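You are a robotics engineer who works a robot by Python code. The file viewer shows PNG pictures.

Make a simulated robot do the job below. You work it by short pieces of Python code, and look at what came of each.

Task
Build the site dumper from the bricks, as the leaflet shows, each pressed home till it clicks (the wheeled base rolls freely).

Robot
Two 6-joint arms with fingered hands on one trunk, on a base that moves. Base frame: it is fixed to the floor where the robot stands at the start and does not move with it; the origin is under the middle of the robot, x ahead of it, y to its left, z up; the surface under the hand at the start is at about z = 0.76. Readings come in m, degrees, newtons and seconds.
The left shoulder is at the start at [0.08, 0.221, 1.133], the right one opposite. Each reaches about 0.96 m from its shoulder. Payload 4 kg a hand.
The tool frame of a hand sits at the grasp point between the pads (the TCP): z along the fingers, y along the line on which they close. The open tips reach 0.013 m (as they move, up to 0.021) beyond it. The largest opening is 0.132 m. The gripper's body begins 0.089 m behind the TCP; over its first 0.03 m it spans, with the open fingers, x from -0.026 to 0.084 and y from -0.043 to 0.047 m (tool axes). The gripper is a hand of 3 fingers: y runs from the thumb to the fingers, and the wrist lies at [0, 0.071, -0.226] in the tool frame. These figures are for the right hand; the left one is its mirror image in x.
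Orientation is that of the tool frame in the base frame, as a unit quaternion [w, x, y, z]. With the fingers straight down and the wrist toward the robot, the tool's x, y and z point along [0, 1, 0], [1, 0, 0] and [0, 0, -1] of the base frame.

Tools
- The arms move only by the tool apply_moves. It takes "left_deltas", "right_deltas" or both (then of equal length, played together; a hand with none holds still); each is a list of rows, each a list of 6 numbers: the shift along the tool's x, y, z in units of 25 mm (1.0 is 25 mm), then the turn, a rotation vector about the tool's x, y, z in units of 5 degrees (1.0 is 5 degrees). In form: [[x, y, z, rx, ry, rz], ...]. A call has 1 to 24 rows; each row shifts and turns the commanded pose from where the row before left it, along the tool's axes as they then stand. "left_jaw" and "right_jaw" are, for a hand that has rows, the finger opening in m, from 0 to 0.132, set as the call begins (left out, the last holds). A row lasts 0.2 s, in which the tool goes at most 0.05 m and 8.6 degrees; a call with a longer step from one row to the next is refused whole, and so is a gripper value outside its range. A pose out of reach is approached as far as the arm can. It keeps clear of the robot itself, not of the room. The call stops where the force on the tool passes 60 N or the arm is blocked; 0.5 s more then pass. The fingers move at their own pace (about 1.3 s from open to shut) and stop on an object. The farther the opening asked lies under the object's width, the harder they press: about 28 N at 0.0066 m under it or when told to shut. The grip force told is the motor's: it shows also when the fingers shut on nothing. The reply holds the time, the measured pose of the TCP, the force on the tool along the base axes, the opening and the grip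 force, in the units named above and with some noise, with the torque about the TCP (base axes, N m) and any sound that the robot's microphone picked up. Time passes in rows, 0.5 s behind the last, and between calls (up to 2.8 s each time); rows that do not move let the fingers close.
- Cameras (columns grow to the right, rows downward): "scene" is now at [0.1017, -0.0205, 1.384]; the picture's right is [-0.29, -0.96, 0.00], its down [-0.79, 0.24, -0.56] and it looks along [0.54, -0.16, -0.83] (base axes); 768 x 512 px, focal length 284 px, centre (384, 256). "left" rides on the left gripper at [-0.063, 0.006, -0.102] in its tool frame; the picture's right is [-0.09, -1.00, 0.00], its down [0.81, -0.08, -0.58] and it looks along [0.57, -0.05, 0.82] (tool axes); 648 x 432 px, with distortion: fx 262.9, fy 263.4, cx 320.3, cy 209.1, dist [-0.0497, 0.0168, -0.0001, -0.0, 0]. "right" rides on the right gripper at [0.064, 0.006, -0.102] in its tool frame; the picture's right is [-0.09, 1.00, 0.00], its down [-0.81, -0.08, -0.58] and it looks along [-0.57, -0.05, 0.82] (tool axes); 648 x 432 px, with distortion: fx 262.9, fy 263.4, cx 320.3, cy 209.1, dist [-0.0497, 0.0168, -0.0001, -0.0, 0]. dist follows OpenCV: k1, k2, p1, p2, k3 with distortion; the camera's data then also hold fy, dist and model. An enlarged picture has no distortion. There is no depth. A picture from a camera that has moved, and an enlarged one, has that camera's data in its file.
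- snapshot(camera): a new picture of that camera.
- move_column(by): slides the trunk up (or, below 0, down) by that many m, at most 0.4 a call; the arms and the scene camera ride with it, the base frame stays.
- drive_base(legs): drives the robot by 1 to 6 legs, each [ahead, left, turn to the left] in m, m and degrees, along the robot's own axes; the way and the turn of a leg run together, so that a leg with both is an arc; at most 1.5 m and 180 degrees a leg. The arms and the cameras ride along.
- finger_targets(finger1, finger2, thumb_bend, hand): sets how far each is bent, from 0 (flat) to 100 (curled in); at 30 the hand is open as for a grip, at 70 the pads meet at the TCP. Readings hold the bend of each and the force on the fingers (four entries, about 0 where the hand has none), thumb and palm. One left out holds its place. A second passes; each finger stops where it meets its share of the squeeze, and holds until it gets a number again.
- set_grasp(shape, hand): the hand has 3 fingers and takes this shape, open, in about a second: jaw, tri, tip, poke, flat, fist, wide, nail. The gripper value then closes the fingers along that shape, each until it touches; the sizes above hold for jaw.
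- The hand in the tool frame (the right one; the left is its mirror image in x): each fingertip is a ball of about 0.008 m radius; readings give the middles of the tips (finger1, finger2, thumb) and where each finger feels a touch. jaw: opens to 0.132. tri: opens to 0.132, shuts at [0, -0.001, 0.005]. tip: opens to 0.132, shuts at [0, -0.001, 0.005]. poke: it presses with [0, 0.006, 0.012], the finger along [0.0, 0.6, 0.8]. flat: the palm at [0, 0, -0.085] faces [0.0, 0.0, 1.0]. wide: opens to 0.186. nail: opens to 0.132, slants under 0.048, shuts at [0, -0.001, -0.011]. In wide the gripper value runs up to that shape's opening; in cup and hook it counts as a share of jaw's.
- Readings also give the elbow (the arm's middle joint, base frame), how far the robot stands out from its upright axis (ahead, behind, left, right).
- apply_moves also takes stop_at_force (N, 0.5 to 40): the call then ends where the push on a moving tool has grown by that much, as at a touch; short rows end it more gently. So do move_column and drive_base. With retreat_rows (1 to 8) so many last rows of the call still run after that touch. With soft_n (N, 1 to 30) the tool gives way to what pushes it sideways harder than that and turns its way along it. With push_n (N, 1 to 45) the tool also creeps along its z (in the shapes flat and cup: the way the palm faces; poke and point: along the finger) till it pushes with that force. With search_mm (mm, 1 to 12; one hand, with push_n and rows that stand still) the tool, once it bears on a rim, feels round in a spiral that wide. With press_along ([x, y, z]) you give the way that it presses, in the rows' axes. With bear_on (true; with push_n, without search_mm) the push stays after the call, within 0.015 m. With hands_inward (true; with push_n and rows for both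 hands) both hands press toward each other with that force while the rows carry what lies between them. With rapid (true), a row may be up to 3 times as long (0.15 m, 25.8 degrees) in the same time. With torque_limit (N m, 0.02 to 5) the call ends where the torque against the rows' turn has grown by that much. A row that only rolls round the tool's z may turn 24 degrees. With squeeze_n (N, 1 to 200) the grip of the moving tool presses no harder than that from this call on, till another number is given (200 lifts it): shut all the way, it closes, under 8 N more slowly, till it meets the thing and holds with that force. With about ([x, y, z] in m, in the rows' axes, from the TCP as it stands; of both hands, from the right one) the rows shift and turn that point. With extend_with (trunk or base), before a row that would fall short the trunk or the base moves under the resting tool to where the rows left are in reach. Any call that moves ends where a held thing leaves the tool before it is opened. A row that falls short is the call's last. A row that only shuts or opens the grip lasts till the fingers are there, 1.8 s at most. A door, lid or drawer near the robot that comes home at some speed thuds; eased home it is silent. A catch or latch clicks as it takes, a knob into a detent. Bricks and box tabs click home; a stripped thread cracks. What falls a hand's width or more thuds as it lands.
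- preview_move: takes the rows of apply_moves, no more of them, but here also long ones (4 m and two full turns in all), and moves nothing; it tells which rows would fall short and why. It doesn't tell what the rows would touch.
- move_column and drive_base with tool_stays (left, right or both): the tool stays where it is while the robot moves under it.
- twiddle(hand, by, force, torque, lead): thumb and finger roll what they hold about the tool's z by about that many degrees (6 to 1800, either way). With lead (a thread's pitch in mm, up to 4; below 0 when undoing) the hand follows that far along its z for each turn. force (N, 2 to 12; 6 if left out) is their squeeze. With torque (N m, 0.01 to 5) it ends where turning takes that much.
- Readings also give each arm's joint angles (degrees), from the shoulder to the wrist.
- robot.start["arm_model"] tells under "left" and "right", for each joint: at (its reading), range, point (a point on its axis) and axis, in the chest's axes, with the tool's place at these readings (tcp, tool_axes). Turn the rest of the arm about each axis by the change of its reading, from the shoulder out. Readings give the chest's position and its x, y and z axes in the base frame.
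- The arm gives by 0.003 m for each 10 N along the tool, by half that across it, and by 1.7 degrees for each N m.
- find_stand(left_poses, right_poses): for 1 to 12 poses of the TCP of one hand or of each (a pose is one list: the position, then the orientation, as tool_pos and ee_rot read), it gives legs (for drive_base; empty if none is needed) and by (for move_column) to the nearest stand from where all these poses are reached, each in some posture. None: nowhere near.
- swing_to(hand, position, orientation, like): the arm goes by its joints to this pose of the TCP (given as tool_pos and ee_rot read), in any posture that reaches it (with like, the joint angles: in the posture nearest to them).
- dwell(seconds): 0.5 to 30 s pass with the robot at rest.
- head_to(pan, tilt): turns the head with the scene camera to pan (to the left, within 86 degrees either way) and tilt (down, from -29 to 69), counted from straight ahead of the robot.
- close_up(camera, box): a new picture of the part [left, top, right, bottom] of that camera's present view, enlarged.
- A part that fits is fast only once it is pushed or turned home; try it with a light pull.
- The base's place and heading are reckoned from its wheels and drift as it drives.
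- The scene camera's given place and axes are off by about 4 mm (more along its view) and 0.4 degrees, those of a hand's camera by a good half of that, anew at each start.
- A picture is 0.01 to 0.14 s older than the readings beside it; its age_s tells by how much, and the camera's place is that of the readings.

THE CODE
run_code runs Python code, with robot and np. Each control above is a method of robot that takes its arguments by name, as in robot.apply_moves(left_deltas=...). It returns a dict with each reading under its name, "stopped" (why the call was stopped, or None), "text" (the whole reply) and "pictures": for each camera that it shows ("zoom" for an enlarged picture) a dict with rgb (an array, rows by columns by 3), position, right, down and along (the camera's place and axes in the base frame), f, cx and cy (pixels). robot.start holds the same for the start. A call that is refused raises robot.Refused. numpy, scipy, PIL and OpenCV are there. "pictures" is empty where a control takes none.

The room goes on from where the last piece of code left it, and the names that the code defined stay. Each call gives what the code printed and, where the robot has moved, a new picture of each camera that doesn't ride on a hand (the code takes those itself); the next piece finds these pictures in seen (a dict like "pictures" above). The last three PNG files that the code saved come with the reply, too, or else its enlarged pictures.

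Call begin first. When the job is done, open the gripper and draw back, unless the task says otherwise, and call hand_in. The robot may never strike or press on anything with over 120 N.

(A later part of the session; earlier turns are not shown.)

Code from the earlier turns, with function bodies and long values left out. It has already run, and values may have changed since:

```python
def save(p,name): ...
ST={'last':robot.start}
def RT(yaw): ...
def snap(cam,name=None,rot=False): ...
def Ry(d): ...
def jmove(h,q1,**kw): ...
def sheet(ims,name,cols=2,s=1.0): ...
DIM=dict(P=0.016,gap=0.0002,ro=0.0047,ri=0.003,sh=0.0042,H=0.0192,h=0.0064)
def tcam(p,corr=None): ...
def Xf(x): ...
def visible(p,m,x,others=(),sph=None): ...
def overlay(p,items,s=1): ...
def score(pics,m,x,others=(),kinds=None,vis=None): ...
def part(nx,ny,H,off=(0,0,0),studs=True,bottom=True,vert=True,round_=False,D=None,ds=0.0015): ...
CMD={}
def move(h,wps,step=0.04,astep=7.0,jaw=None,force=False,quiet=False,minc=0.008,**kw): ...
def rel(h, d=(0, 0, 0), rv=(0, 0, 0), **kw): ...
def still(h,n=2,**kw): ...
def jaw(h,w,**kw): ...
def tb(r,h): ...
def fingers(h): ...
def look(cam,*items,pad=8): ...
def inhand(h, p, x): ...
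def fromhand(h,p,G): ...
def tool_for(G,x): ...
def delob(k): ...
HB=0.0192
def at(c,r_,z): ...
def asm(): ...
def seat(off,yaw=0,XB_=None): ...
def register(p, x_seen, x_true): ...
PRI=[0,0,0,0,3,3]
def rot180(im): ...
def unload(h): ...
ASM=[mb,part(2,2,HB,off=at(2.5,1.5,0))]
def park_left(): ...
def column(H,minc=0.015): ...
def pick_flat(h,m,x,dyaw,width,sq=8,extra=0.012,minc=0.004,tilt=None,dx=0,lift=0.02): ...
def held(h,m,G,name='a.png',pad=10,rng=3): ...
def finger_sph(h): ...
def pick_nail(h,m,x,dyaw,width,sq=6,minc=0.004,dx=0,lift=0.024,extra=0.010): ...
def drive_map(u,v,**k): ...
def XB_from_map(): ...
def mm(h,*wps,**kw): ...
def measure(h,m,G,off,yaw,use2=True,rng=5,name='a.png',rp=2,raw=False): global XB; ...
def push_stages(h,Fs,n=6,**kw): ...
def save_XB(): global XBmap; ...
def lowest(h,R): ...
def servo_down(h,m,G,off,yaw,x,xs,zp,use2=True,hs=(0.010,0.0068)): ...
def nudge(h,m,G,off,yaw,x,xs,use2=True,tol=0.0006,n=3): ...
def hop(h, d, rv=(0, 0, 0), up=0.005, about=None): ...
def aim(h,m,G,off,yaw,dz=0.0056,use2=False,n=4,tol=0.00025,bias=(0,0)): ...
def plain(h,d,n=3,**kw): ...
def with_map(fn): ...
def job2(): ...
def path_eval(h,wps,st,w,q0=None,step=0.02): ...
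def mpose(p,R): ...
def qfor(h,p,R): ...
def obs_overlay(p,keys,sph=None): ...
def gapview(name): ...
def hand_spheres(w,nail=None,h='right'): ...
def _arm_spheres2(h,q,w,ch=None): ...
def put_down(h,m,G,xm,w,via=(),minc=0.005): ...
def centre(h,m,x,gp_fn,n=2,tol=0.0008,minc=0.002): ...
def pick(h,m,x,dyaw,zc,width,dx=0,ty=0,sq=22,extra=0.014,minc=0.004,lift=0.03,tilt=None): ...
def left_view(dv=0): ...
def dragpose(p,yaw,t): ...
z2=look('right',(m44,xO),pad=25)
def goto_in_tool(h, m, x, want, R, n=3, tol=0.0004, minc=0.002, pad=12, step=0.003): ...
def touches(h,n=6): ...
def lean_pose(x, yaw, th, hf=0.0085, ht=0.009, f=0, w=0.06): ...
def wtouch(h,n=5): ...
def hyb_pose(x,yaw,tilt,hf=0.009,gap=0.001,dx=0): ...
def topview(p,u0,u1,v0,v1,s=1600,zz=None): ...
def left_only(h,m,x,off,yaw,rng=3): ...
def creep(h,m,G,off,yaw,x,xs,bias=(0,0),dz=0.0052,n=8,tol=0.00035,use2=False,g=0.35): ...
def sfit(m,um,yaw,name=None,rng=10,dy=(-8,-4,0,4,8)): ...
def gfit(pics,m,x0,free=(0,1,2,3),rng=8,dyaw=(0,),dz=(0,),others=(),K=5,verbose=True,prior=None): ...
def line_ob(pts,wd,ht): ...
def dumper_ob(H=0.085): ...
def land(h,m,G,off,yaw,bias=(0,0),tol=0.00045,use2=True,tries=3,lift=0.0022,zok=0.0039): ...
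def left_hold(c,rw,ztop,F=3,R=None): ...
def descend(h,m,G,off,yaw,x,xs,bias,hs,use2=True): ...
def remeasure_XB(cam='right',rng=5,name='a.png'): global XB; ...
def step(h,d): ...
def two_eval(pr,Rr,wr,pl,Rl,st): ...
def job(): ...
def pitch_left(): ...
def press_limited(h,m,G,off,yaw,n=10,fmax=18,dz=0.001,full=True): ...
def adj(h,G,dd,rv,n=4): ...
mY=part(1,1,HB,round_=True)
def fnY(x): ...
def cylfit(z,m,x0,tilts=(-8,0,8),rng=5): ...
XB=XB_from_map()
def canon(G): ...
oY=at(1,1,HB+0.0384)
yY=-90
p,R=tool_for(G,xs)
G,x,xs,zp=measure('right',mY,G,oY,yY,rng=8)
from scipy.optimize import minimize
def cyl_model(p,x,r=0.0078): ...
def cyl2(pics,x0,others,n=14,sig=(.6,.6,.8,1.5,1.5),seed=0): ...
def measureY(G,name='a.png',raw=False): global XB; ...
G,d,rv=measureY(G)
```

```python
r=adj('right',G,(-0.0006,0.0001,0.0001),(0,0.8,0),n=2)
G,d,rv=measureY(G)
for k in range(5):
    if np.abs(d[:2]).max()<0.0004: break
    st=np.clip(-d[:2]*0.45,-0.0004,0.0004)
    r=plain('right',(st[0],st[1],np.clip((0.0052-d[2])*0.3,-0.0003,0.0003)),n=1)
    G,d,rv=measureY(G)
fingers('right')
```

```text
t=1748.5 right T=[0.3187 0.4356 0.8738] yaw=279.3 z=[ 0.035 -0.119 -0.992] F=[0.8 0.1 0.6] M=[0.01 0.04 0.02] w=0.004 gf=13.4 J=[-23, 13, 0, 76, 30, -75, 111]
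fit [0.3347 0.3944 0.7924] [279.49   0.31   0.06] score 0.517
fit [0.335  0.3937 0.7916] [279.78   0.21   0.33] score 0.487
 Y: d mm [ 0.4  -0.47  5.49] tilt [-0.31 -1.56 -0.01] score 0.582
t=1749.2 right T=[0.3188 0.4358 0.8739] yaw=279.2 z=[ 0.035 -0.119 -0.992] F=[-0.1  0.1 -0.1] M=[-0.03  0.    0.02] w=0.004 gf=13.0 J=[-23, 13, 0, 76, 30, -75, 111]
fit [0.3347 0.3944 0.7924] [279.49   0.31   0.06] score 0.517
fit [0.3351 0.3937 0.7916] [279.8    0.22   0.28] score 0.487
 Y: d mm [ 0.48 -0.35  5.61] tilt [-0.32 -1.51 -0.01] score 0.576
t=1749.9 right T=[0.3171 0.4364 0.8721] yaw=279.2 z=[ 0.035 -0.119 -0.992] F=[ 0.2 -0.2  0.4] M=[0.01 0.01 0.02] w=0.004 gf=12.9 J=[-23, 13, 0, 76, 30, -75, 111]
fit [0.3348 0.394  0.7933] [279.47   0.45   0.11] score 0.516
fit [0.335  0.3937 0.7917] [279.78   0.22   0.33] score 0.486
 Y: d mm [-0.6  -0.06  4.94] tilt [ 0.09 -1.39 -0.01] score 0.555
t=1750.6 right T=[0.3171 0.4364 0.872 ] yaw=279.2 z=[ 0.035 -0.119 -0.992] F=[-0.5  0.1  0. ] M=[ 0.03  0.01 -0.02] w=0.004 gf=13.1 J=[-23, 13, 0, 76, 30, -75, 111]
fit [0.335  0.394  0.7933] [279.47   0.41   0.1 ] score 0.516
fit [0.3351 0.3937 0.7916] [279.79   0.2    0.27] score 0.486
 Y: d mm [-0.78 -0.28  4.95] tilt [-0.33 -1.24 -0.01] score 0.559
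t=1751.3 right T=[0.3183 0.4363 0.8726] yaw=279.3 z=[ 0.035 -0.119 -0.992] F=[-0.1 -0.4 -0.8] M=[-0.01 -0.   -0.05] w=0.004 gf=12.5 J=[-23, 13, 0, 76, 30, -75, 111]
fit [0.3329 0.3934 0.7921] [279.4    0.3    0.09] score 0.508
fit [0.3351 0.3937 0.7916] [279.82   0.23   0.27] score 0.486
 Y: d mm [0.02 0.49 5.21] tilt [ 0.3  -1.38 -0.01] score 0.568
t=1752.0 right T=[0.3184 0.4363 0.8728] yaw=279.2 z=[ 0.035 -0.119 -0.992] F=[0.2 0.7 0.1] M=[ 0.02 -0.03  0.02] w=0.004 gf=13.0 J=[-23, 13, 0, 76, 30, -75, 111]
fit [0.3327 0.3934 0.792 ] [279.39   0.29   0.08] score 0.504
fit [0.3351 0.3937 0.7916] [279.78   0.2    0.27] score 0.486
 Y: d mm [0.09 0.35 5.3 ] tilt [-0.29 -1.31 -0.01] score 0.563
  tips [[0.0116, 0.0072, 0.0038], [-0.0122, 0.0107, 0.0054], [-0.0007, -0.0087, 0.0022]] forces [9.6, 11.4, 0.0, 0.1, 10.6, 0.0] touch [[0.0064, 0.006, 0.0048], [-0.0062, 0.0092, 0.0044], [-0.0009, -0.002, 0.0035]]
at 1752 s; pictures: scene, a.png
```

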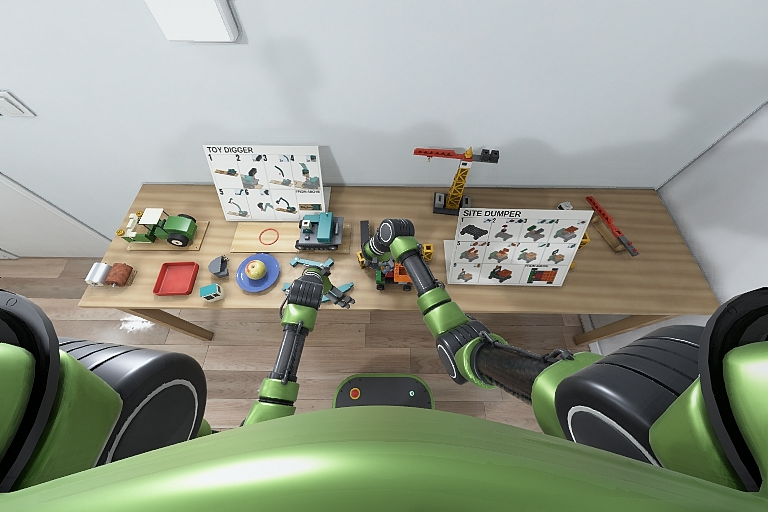

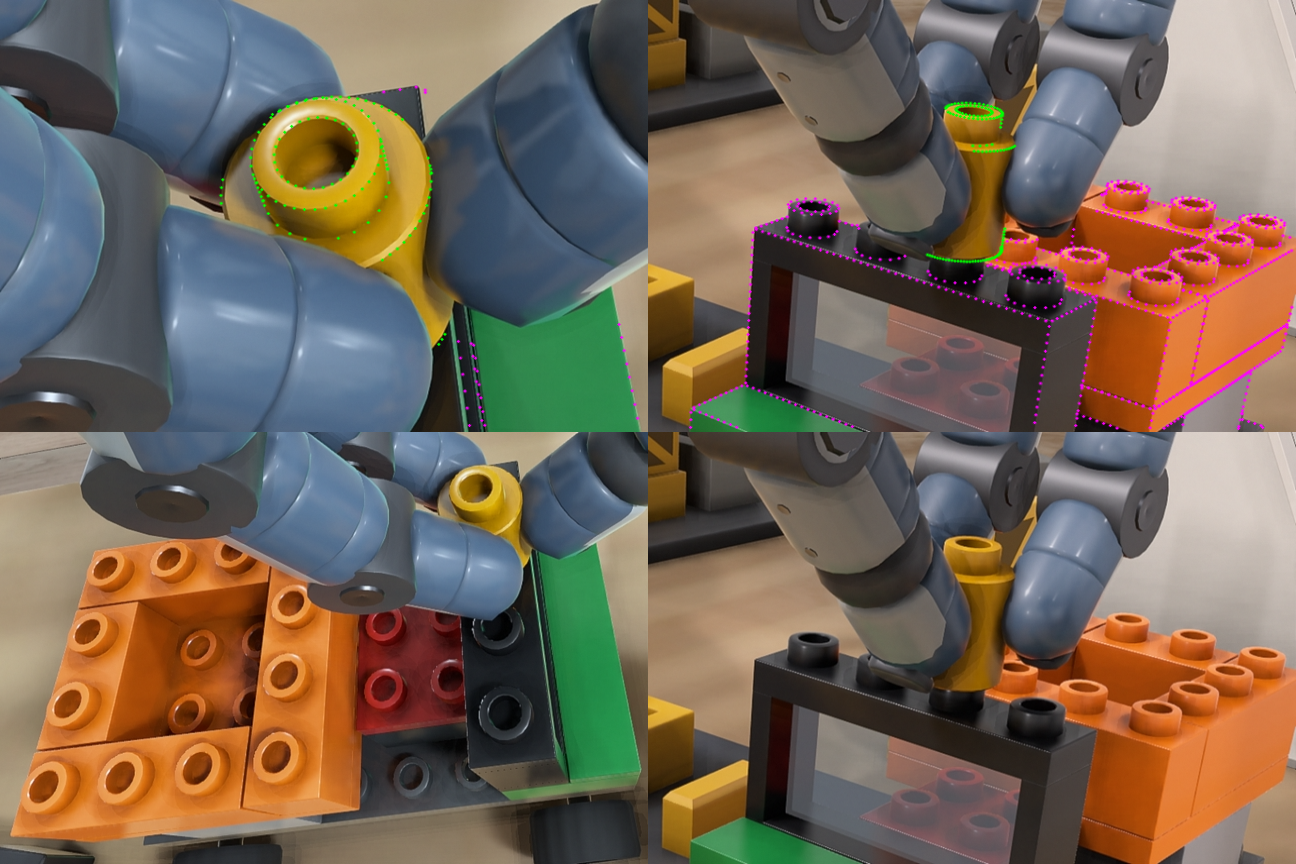

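```python
r=plain('right',(0,-0.0002,-0.0026),n=4)
G,d,rv=measureY(G); fingers('right')
```

```text
t=1753.3 right T=[0.3184 0.4379 0.8709] yaw=279.3 z=[ 0.035 -0.119 -0.992] F=[-0.7  0.2  3.9] M=[-0.01  0.01  0.02] w=0.0041 gf=12.9 J=[-23, 14, 0, 76, 30, -75, 111]
fit [0.3345 0.3949 0.7921] [279.49   0.33   0.1 ] score 0.519
fit [0.335  0.394  0.7916] [279.81   0.23   0.29] score 0.482
 Y: d mm [1.07 0.21 4.12] tilt [ 0.53 -0.87 -0.01] score 0.558
  tips [[0.0116, 0.0072, 0.0038], [-0.0128, 0.0119, 0.0055], [-0.0007, -0.0087, 0.0022]] forces [9.7, 11.6, 0.1, 0.0, 11.0, 0.0] touch [[0.0074, 0.0061, 0.0045], [-0.007, 0.0084, 0.0054], [0.0, -0.0032, 0.0039]]
at 1753 s; pictures: scene, a.png
```

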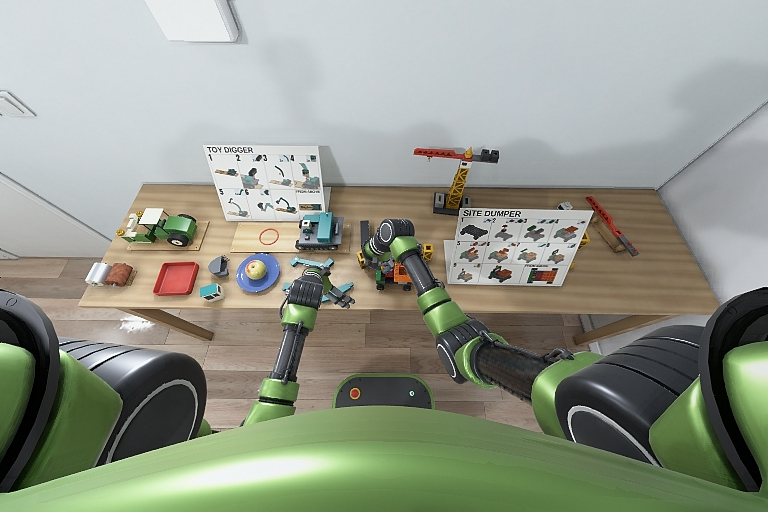

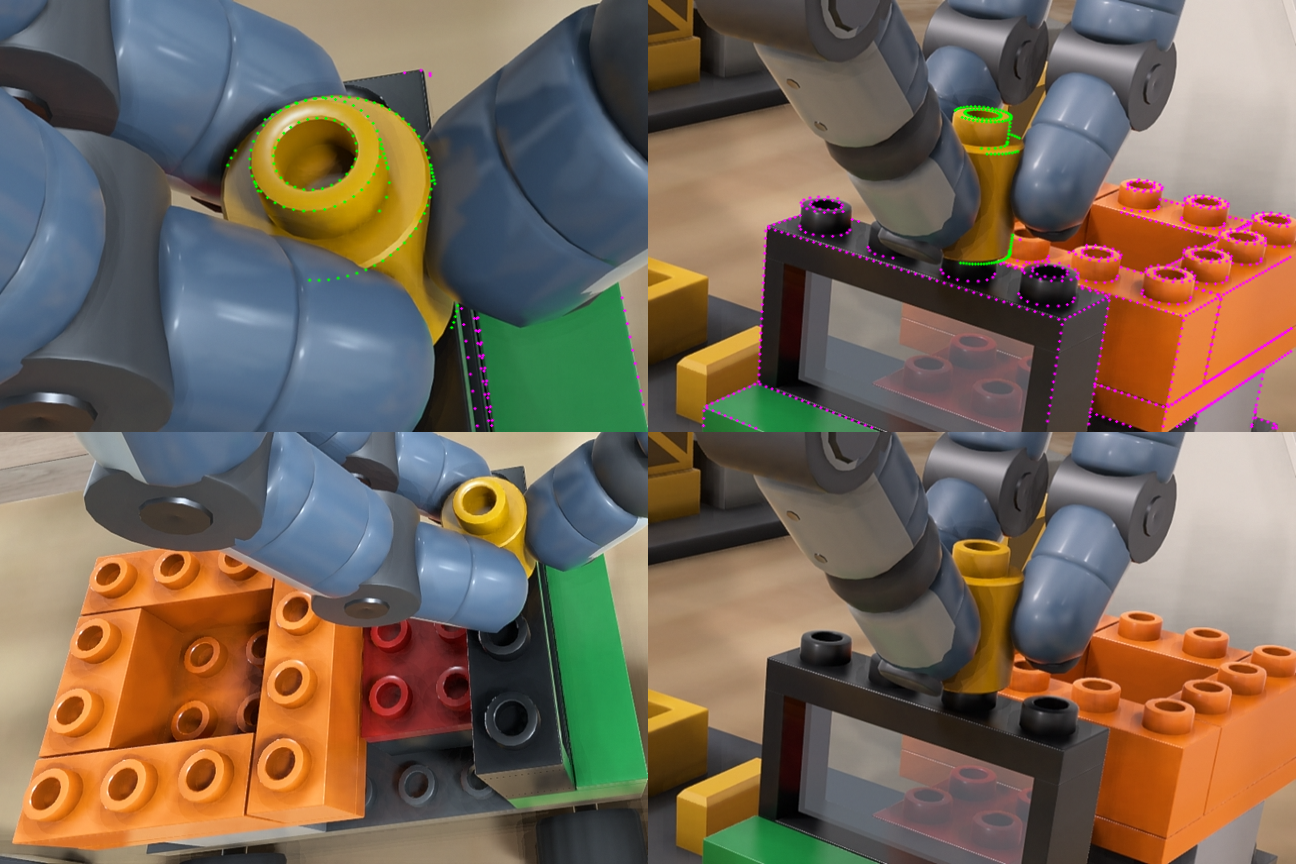

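```python
r=plain('right',(-0.0008,-0.0001,0.0013),n=2)
G,d,rv=measureY(G); fingers('right')
```

```text
t=1754.2 right T=[0.3177 0.4365 0.8703] yaw=279.3 z=[ 0.035 -0.119 -0.992] F=[0.1 0.7 0.1] M=[ 0.    0.   -0.02] w=0.0041 gf=12.9 J=[-23, 13, 0, 76, 30, -75, 111]
fit [0.3339 0.3938 0.7916] [279.66   0.39   0.08] score 0.519
fit [0.3348 0.3934 0.7917] [280.     0.21   0.3 ] score 0.482
 Y: d mm [ 0.08 -0.67  3.99] tilt [ 0.01 -1.27 -0.01] score 0.572
  tips [[0.0116, 0.0072, 0.0038], [-0.0128, 0.0119, 0.0055], [-0.0007, -0.0087, 0.0022]] forces [10.2, 12.0, 0.0, 0.0, 10.7, 0.0] touch [[0.0074, 0.006, 0.0068], [-0.0069, 0.0079, 0.0047], [-0.0005, -0.0031, 0.0039]]
at 1754 s; pictures: scene, a.png
```

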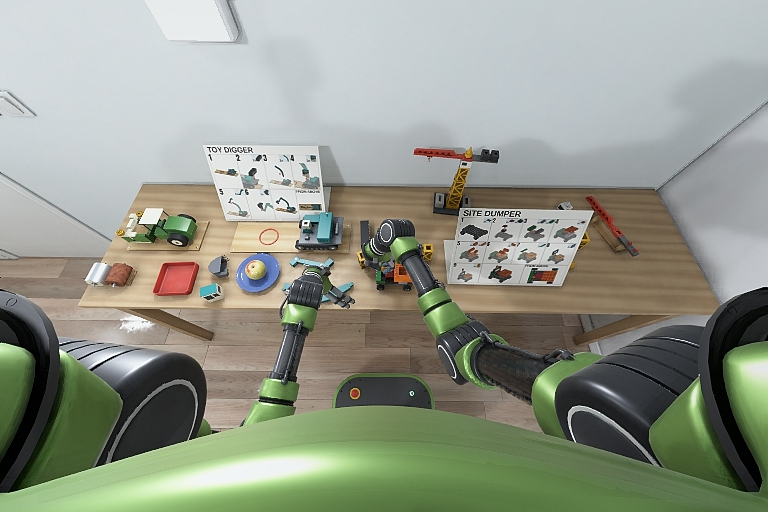

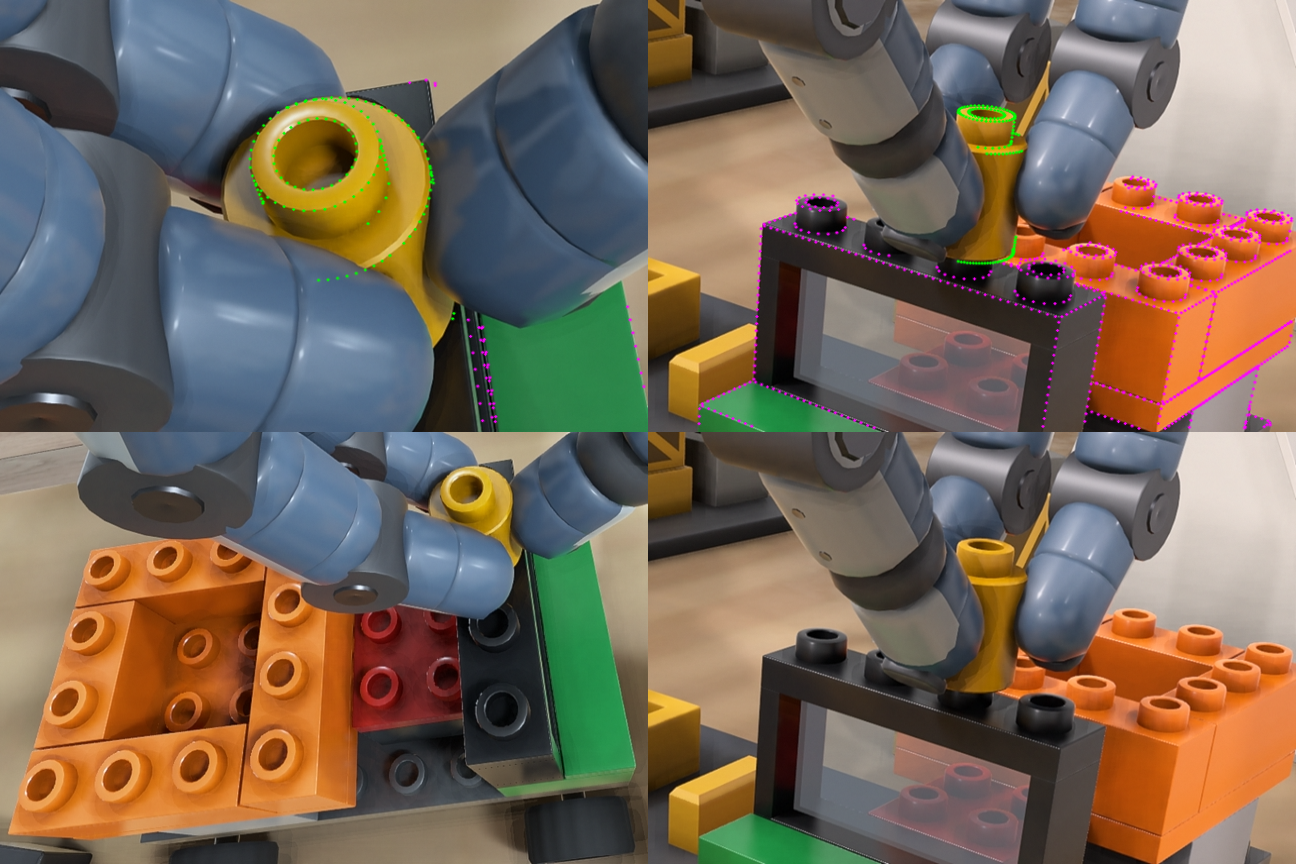

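```python
r=plain('right',(-0.0002,0.0003,-0.0009),n=2)
G,d,rv=measureY(G); fingers('right')
```

```text
t=1755.2 right T=[0.3176 0.4356 0.8692] yaw=279.3 z=[ 0.035 -0.119 -0.992] F=[ 0.4 -0.1  0.9] M=[-0.02 -0.02  0.02] w=0.0041 gf=13.5 J=[-23, 13, 0, 76, 30, -75, 111]
fit [0.3328 0.394  0.7916] [280.08   0.26   0.11] score 0.517
fit [0.3344 0.3937 0.7916] [280.43   0.21   0.28] score 0.480
 Y: d mm [ 0.12 -0.7   3.63] tilt [-0.18 -1.22 -0.01] score 0.568
  tips [[0.0116, 0.0072, 0.0038], [-0.0128, 0.0119, 0.0055], [-0.0007, -0.0087, 0.0022]] forces [10.8, 11.8, 0.0, 0.1, 10.8, 0.0] touch [[0.0066, 0.0062, 0.0063], [-0.0072, 0.0093, 0.005], [-0.0007, -0.0026, 0.0035]]
at 1755 s; pictures: scene, a.png
```

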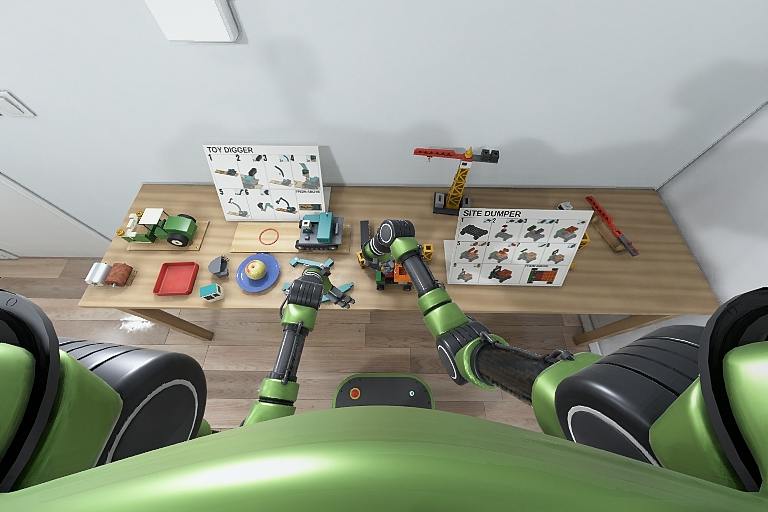

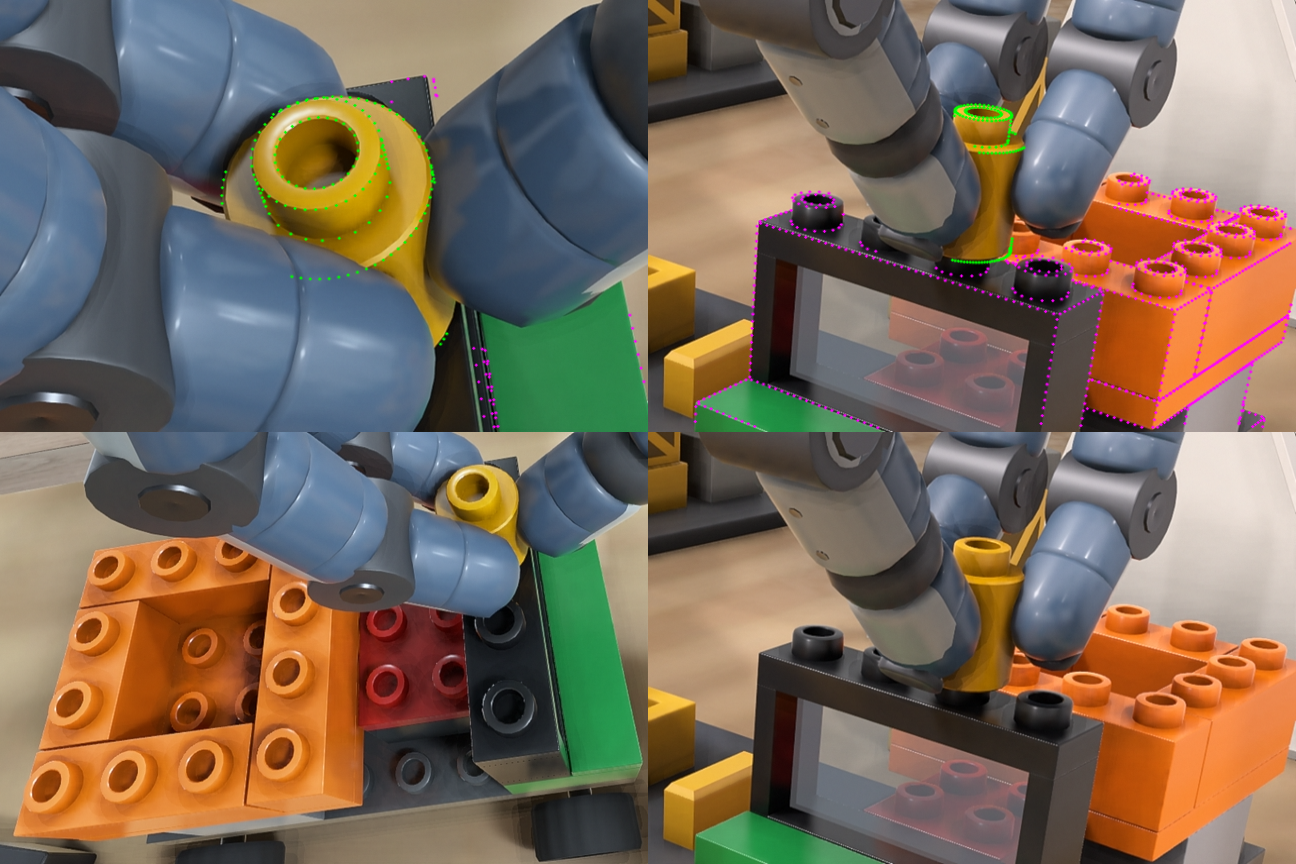

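```python
r=push_stages('right',[7],n=12)
print([l for l in r['text'].split('\n') if 'heard' in l])
G,d,rv=measureY(G); fingers('right')
```

```text
t=1757.8 right T=[0.3163 0.4372 0.8664] yaw=279.2 z=[ 0.035 -0.119 -0.992] F=[0.4 0.7 6.3] M=[-0.08 -0.01 -0.04] w=0.0048 gf=12.7 J=[-23, 14, 0, 75, 30, -74, 111] >> heard: click
  tips [[0.0116, 0.0072, 0.0038], [-0.0128, 0.0119, 0.0055], [-0.0007, -0.0087, 0.0022]] forces [10.0, 12.6, 0.0, 0.0, 11.5, 0.0] touch [[0.007, 0.0057, 0.0049], [-0.0066, 0.0095, 0.0052], [0.0009, -0.0016, 0.004]]
['heard: click']
fit [0.3337 0.3952 0.7913] [280.06   0.35   0.1 ] score 0.513
fit [0.3343 0.3943 0.7917] [280.44   0.19   0.26] score 0.470
 Y: d mm [ 0.24 -0.34 -0.16] tilt [ 0.63 -0.42 -0.  ] score 0.580
  tips [[0.0116, 0.0072, 0.0038], [-0.0128, 0.0119, 0.0055], [-0.0007, -0.0087, 0.0022]] forces [10.0, 12.6, 0.0, 0.0, 11.5, 0.0] touch [[0.007, 0.0057, 0.0049], [-0.0066, 0.0095, 0.0052], [0.0009, -0.0016, 0.004]]
at 1758 s; pictures: scene, a.png
```

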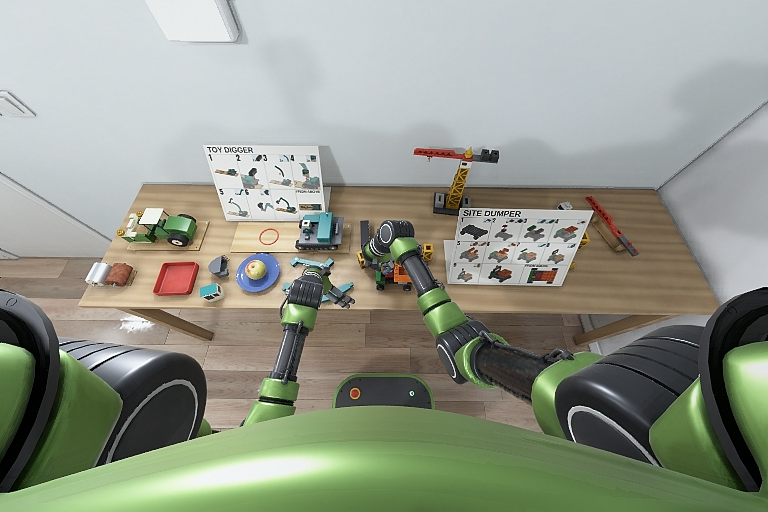

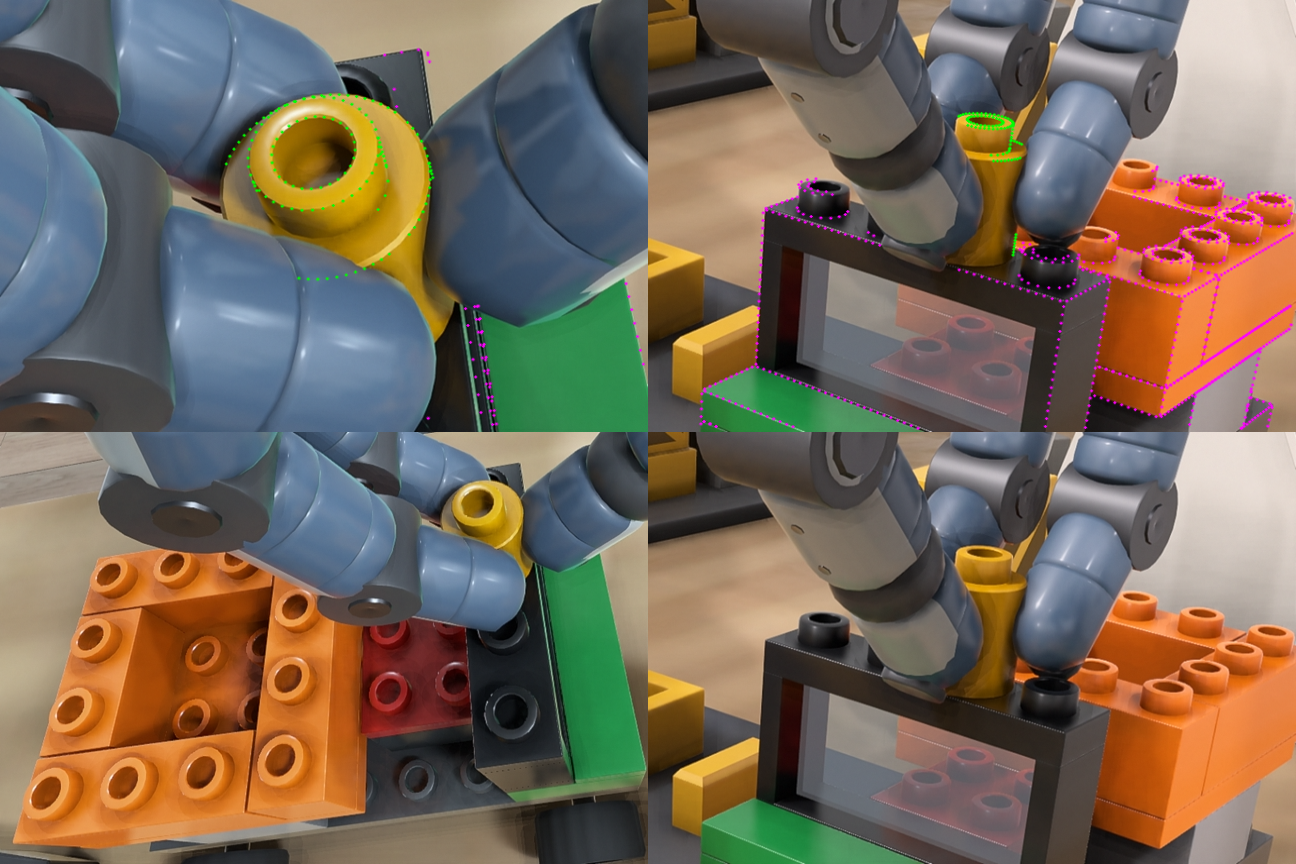

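```python
CMD.pop('right',None); unload('right')
r=jaw('right',0.026); r=still('right',2); tb(r,'right'); fingers('right')
CMD.pop('right',None)
r=plain('right',(0,0,0.012),n=6,stop_at_force=2.5); fingers('right')
r=rel('right',(0,0,0.05),step=0.01,minc=0.002); r=still('right')
ASM.append(part(1,1,HB,off=oY,round_=True))
remeasure_XB('right',rng=6)
a=look('left',(asm(),XB),pad=6); save(dict(rgb=rot180(a['rgb'])),'b.png')
```

```text
t=1758.8 right T=[0.3185 0.4359 0.8661] yaw=279.3 z=[ 0.035 -0.119 -0.992] F=[-0.  -0.2  1.2] M=[ 0.03  0.03 -0.02] w=0.0047 gf=12.9 J=[-23, 13, 0, 76, 30, -75, 111]
t=1761.0 right T=[0.3184 0.4358 0.8662] yaw=279.2 z=[ 0.035 -0.119 -0.992] F=[-0.   0.4  0.8] M=[-0.02 -0.02  0.02] w=0.0251 gf=0.1 J=[-23, 13, 0, 76, 30, -75, 111]
  tips [[0.0119, 0.0206, 0.0061], [-0.0114, 0.0213, 0.005], [0.0, -0.0218, 0.0041]] forces [0.0, 0.0, 0.0, 0.0, 0.0, 0.1] touch None
t=1762.8 right T=[0.3169 0.4352 0.8776] yaw=279.2 z=[ 0.035 -0.119 -0.992] F=[-0.   0.1 -0.8] M=[-0.03 -0.01  0.  ] w=0.0251 gf=0.1 J=[-23, 13, 0, 78, 30, -76, 112]
  tips [[0.0119, 0.0206, 0.0061], [-0.0114, 0.0213, 0.005], [0.0, -0.0218, 0.0041]] forces [0.0, 0.0, 0.0, 0.0, 0.0, 0.0] touch None
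t=1764.5 right T=[0.3178 0.4355 0.9276] yaw=279.2 z=[ 0.035 -0.119 -0.992] F=[ 0.4 -0.2 -0.1] M=[-0.    0.01 -0.01] w=0.0251 gf=0.2 J=[-23, 13, 0, 86, 29, -84, 116]
fit [0.3327 0.3981 0.791 ] [280.2    0.26   0.08] score 0.540
XBmap [  0.3685   0.3175   0.791  269.8271   0.       0.    ]
at 1765 s; pictures: scene, a.png, b.png
```

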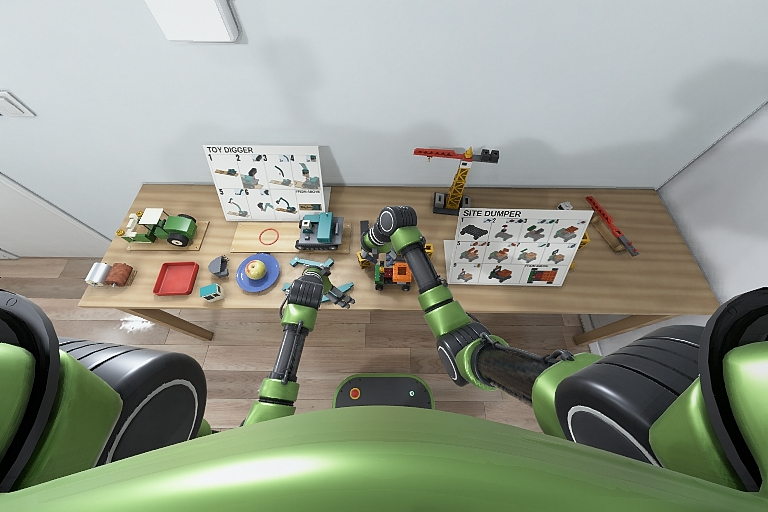

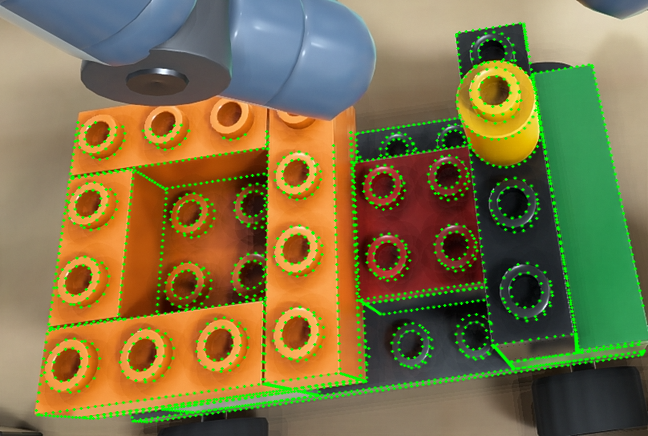

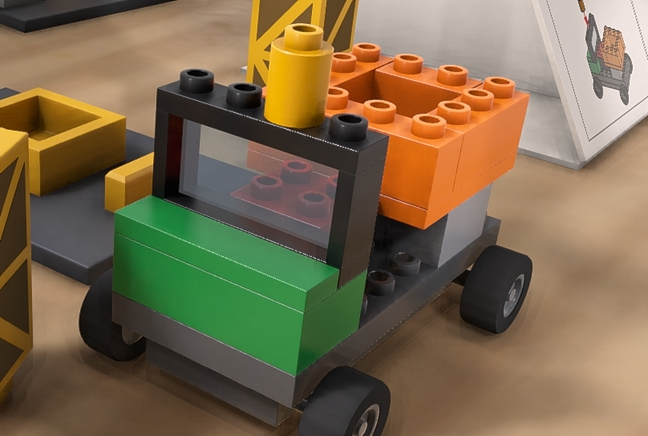

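```python
dumper_ob(0.12)
r=park_left()
r=mm('right',(0.366,0.30,1.04,270))
r=jaw('right',0.132); r=still('right',5)
r=jmove('right',np.array([-14,8,0,112,-25,-95,-145.]))
r=mm('right',(0.26,0.12,1.08,160),(0.20,0.16,0.96,180)); r=still('right')
a=look('right',(asm(),XB),pad=10); save(dict(rgb=rot180(a['rgb'])),'a.png')
b=look('scene',(asm(),XB),pad=6); save(b,'b.png')
snap('right','r.png',True)
```

```text
t=1770.5 left T=[-0.1445  1.0029  1.179 ] yaw=294.0 z=[ 0.065  0.038 -0.997] F=[-0.9  0.   0.7] M=[-0.03 -0.02 -0.01] w=0.1316 gf=0.1 J=[76, 16, 0, 128, -14, -105, -160]
t=1772.0 right T=[0.3316 0.3791 1.04  ] yaw=280.4 z=[-0.002  0.001 -1.   ] F=[0.4 0.5 0.6] M=[-0.   -0.02  0.04] w=0.0251 gf=0.0 J=[-12, 13, 0, 104, 40, -102, 118]
t=1786.4 right T=[0.3463 0.2769 1.0426] yaw=161.6 z=[-0.113 -0.014 -0.993] F=[ 0.3  0.4 -0.2] M=[-0.01  0.01 -0.02] w=0.1302 gf=0.3 J=[-14, 8, 0, 112, -25, -95, -145]
t=1788.7 right T=[0.195  0.2147 0.9577] yaw=190.2 z=[-0.001 -0.002 -1.   ] F=[-0.7  0.2  0.3] M=[0.02 0.01 0.  ] w=0.1302 gf=0.0 J=[-10, -28, 0, 130, -8, -63, -167]
at 1789 s; pictures: scene, a.png, b.png, r.png
```

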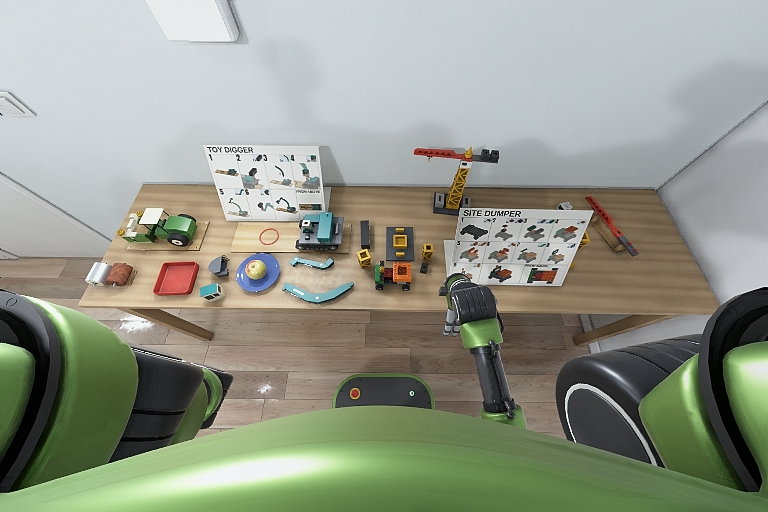

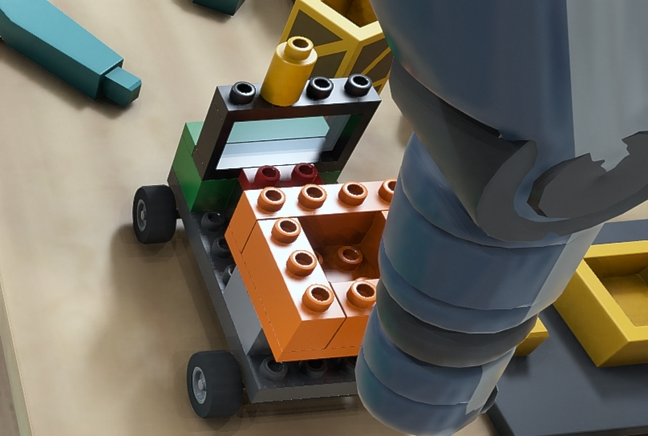

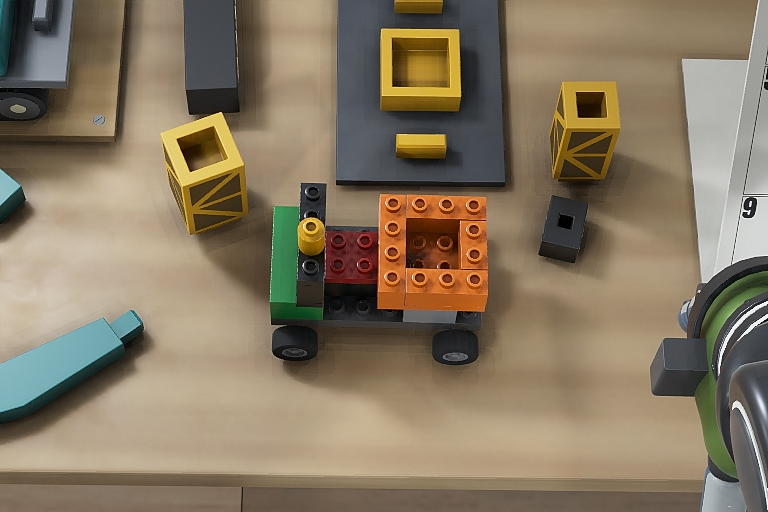

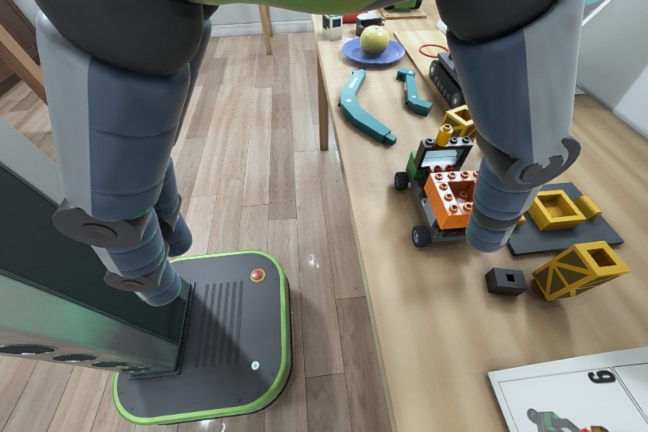

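```python
r=mm('right',(0.22,0.10,1.08,165),(0.20,-0.10,1.12,160)); r=still('right')
z1=robot.close_up(camera='scene',box=[470,245,575,295])['pictures']['zoom']; save(z1,'a.png')
z2=robot.close_up(camera='scene',box=[70,130,460,330])['pictures']['zoom']; save(z2,'b.png')
save(robot.start['pictures']['scene'],'c.png')
```

```text
Traceback (most recent call last):
  File "code279", line 1, in <module>
    r=mm('right',(0.22,0.10,1.08,165),(0.20,-0.10,1.12,160)); r=still('right')
  File "code82", line 13, in mm
    return move(h,W,**kw)
  File "code41", line 38, in move
    if not ok and not force: raise RuntimeError('path: '+info)
                             ^^^^^^^^^^^^^^^^^^^^^^^^^^^^^^^^^
RuntimeError: path: no ik at 4/10 after [   2.  -18.    0.  144.   -9.  -87. -169.]
at 1789 s; pictures: none, as the robot has not moved
```

```python
r=mm('right',(0.26,0.12,1.08,160),(0.28,0.10,1.12,150)); r=still('right')
r=column(1.56)
z1=robot.close_up(camera='scene',box=[440,190,610,300])['pictures']['zoom']; save(z1,'a.png')
z2=robot.close_up(camera='scene',box=[70,130,460,330])['pictures']['zoom']; save(z2,'b.png')
save(robot.start['pictures']['scene'],'c.png')
```

```text
t=1791.1 right T=[0.2848 0.1698 1.1172] yaw=160.3 z=[ 0.004  0.004 -1.   ] F=[-0.3  0.2  0.1] M=[-0.02 -0.02 -0.03] w=0.1302 gf=0.3 J=[-1, -3, 0, 139, -20, -100, -157]
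chest 1.5591 None
at 1793 s; pictures: scene, a.png, b.png, c.png
```

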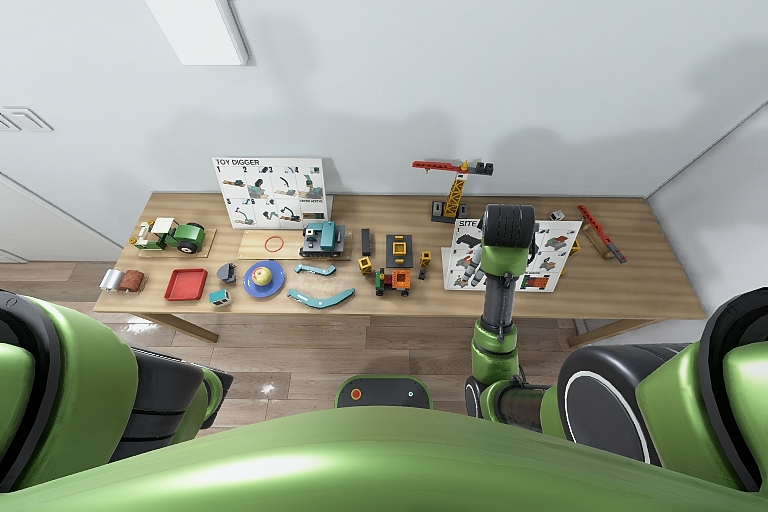

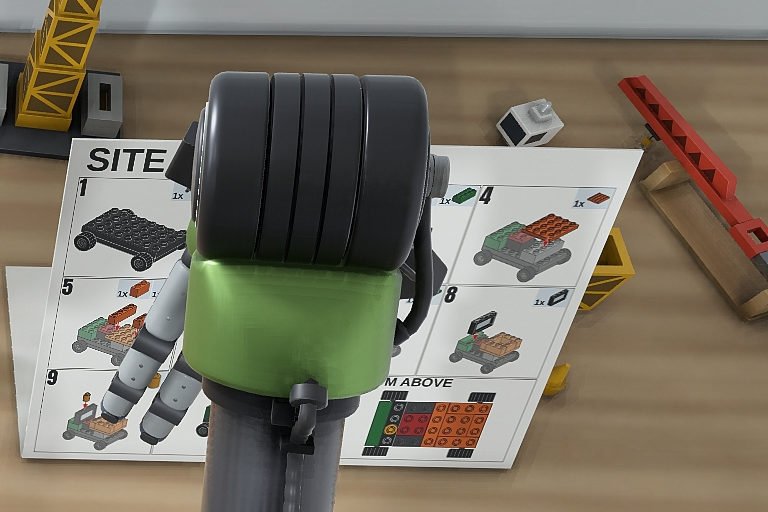

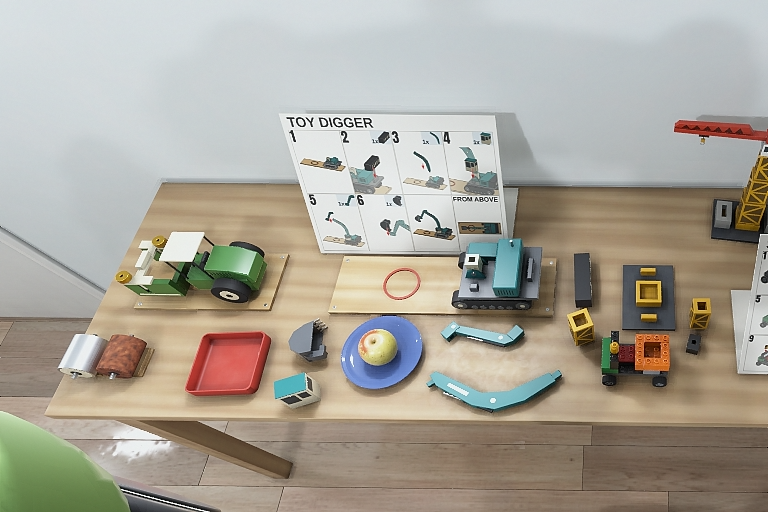

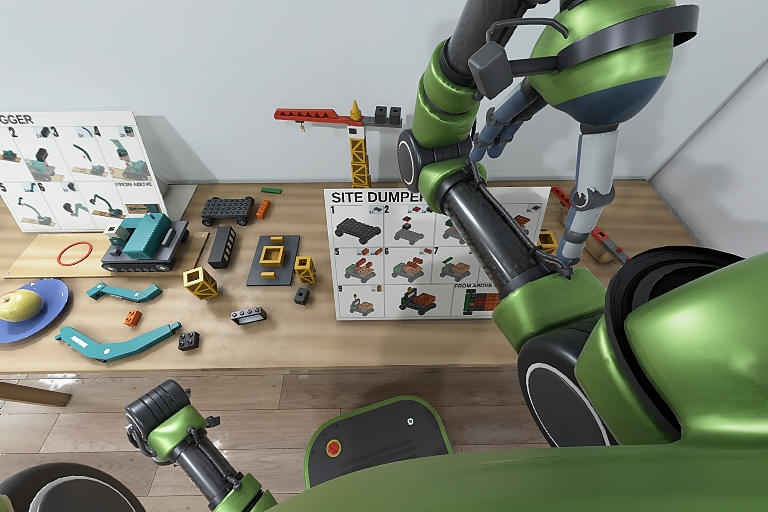

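Request:
hand_in()

```text
Handed in.
```

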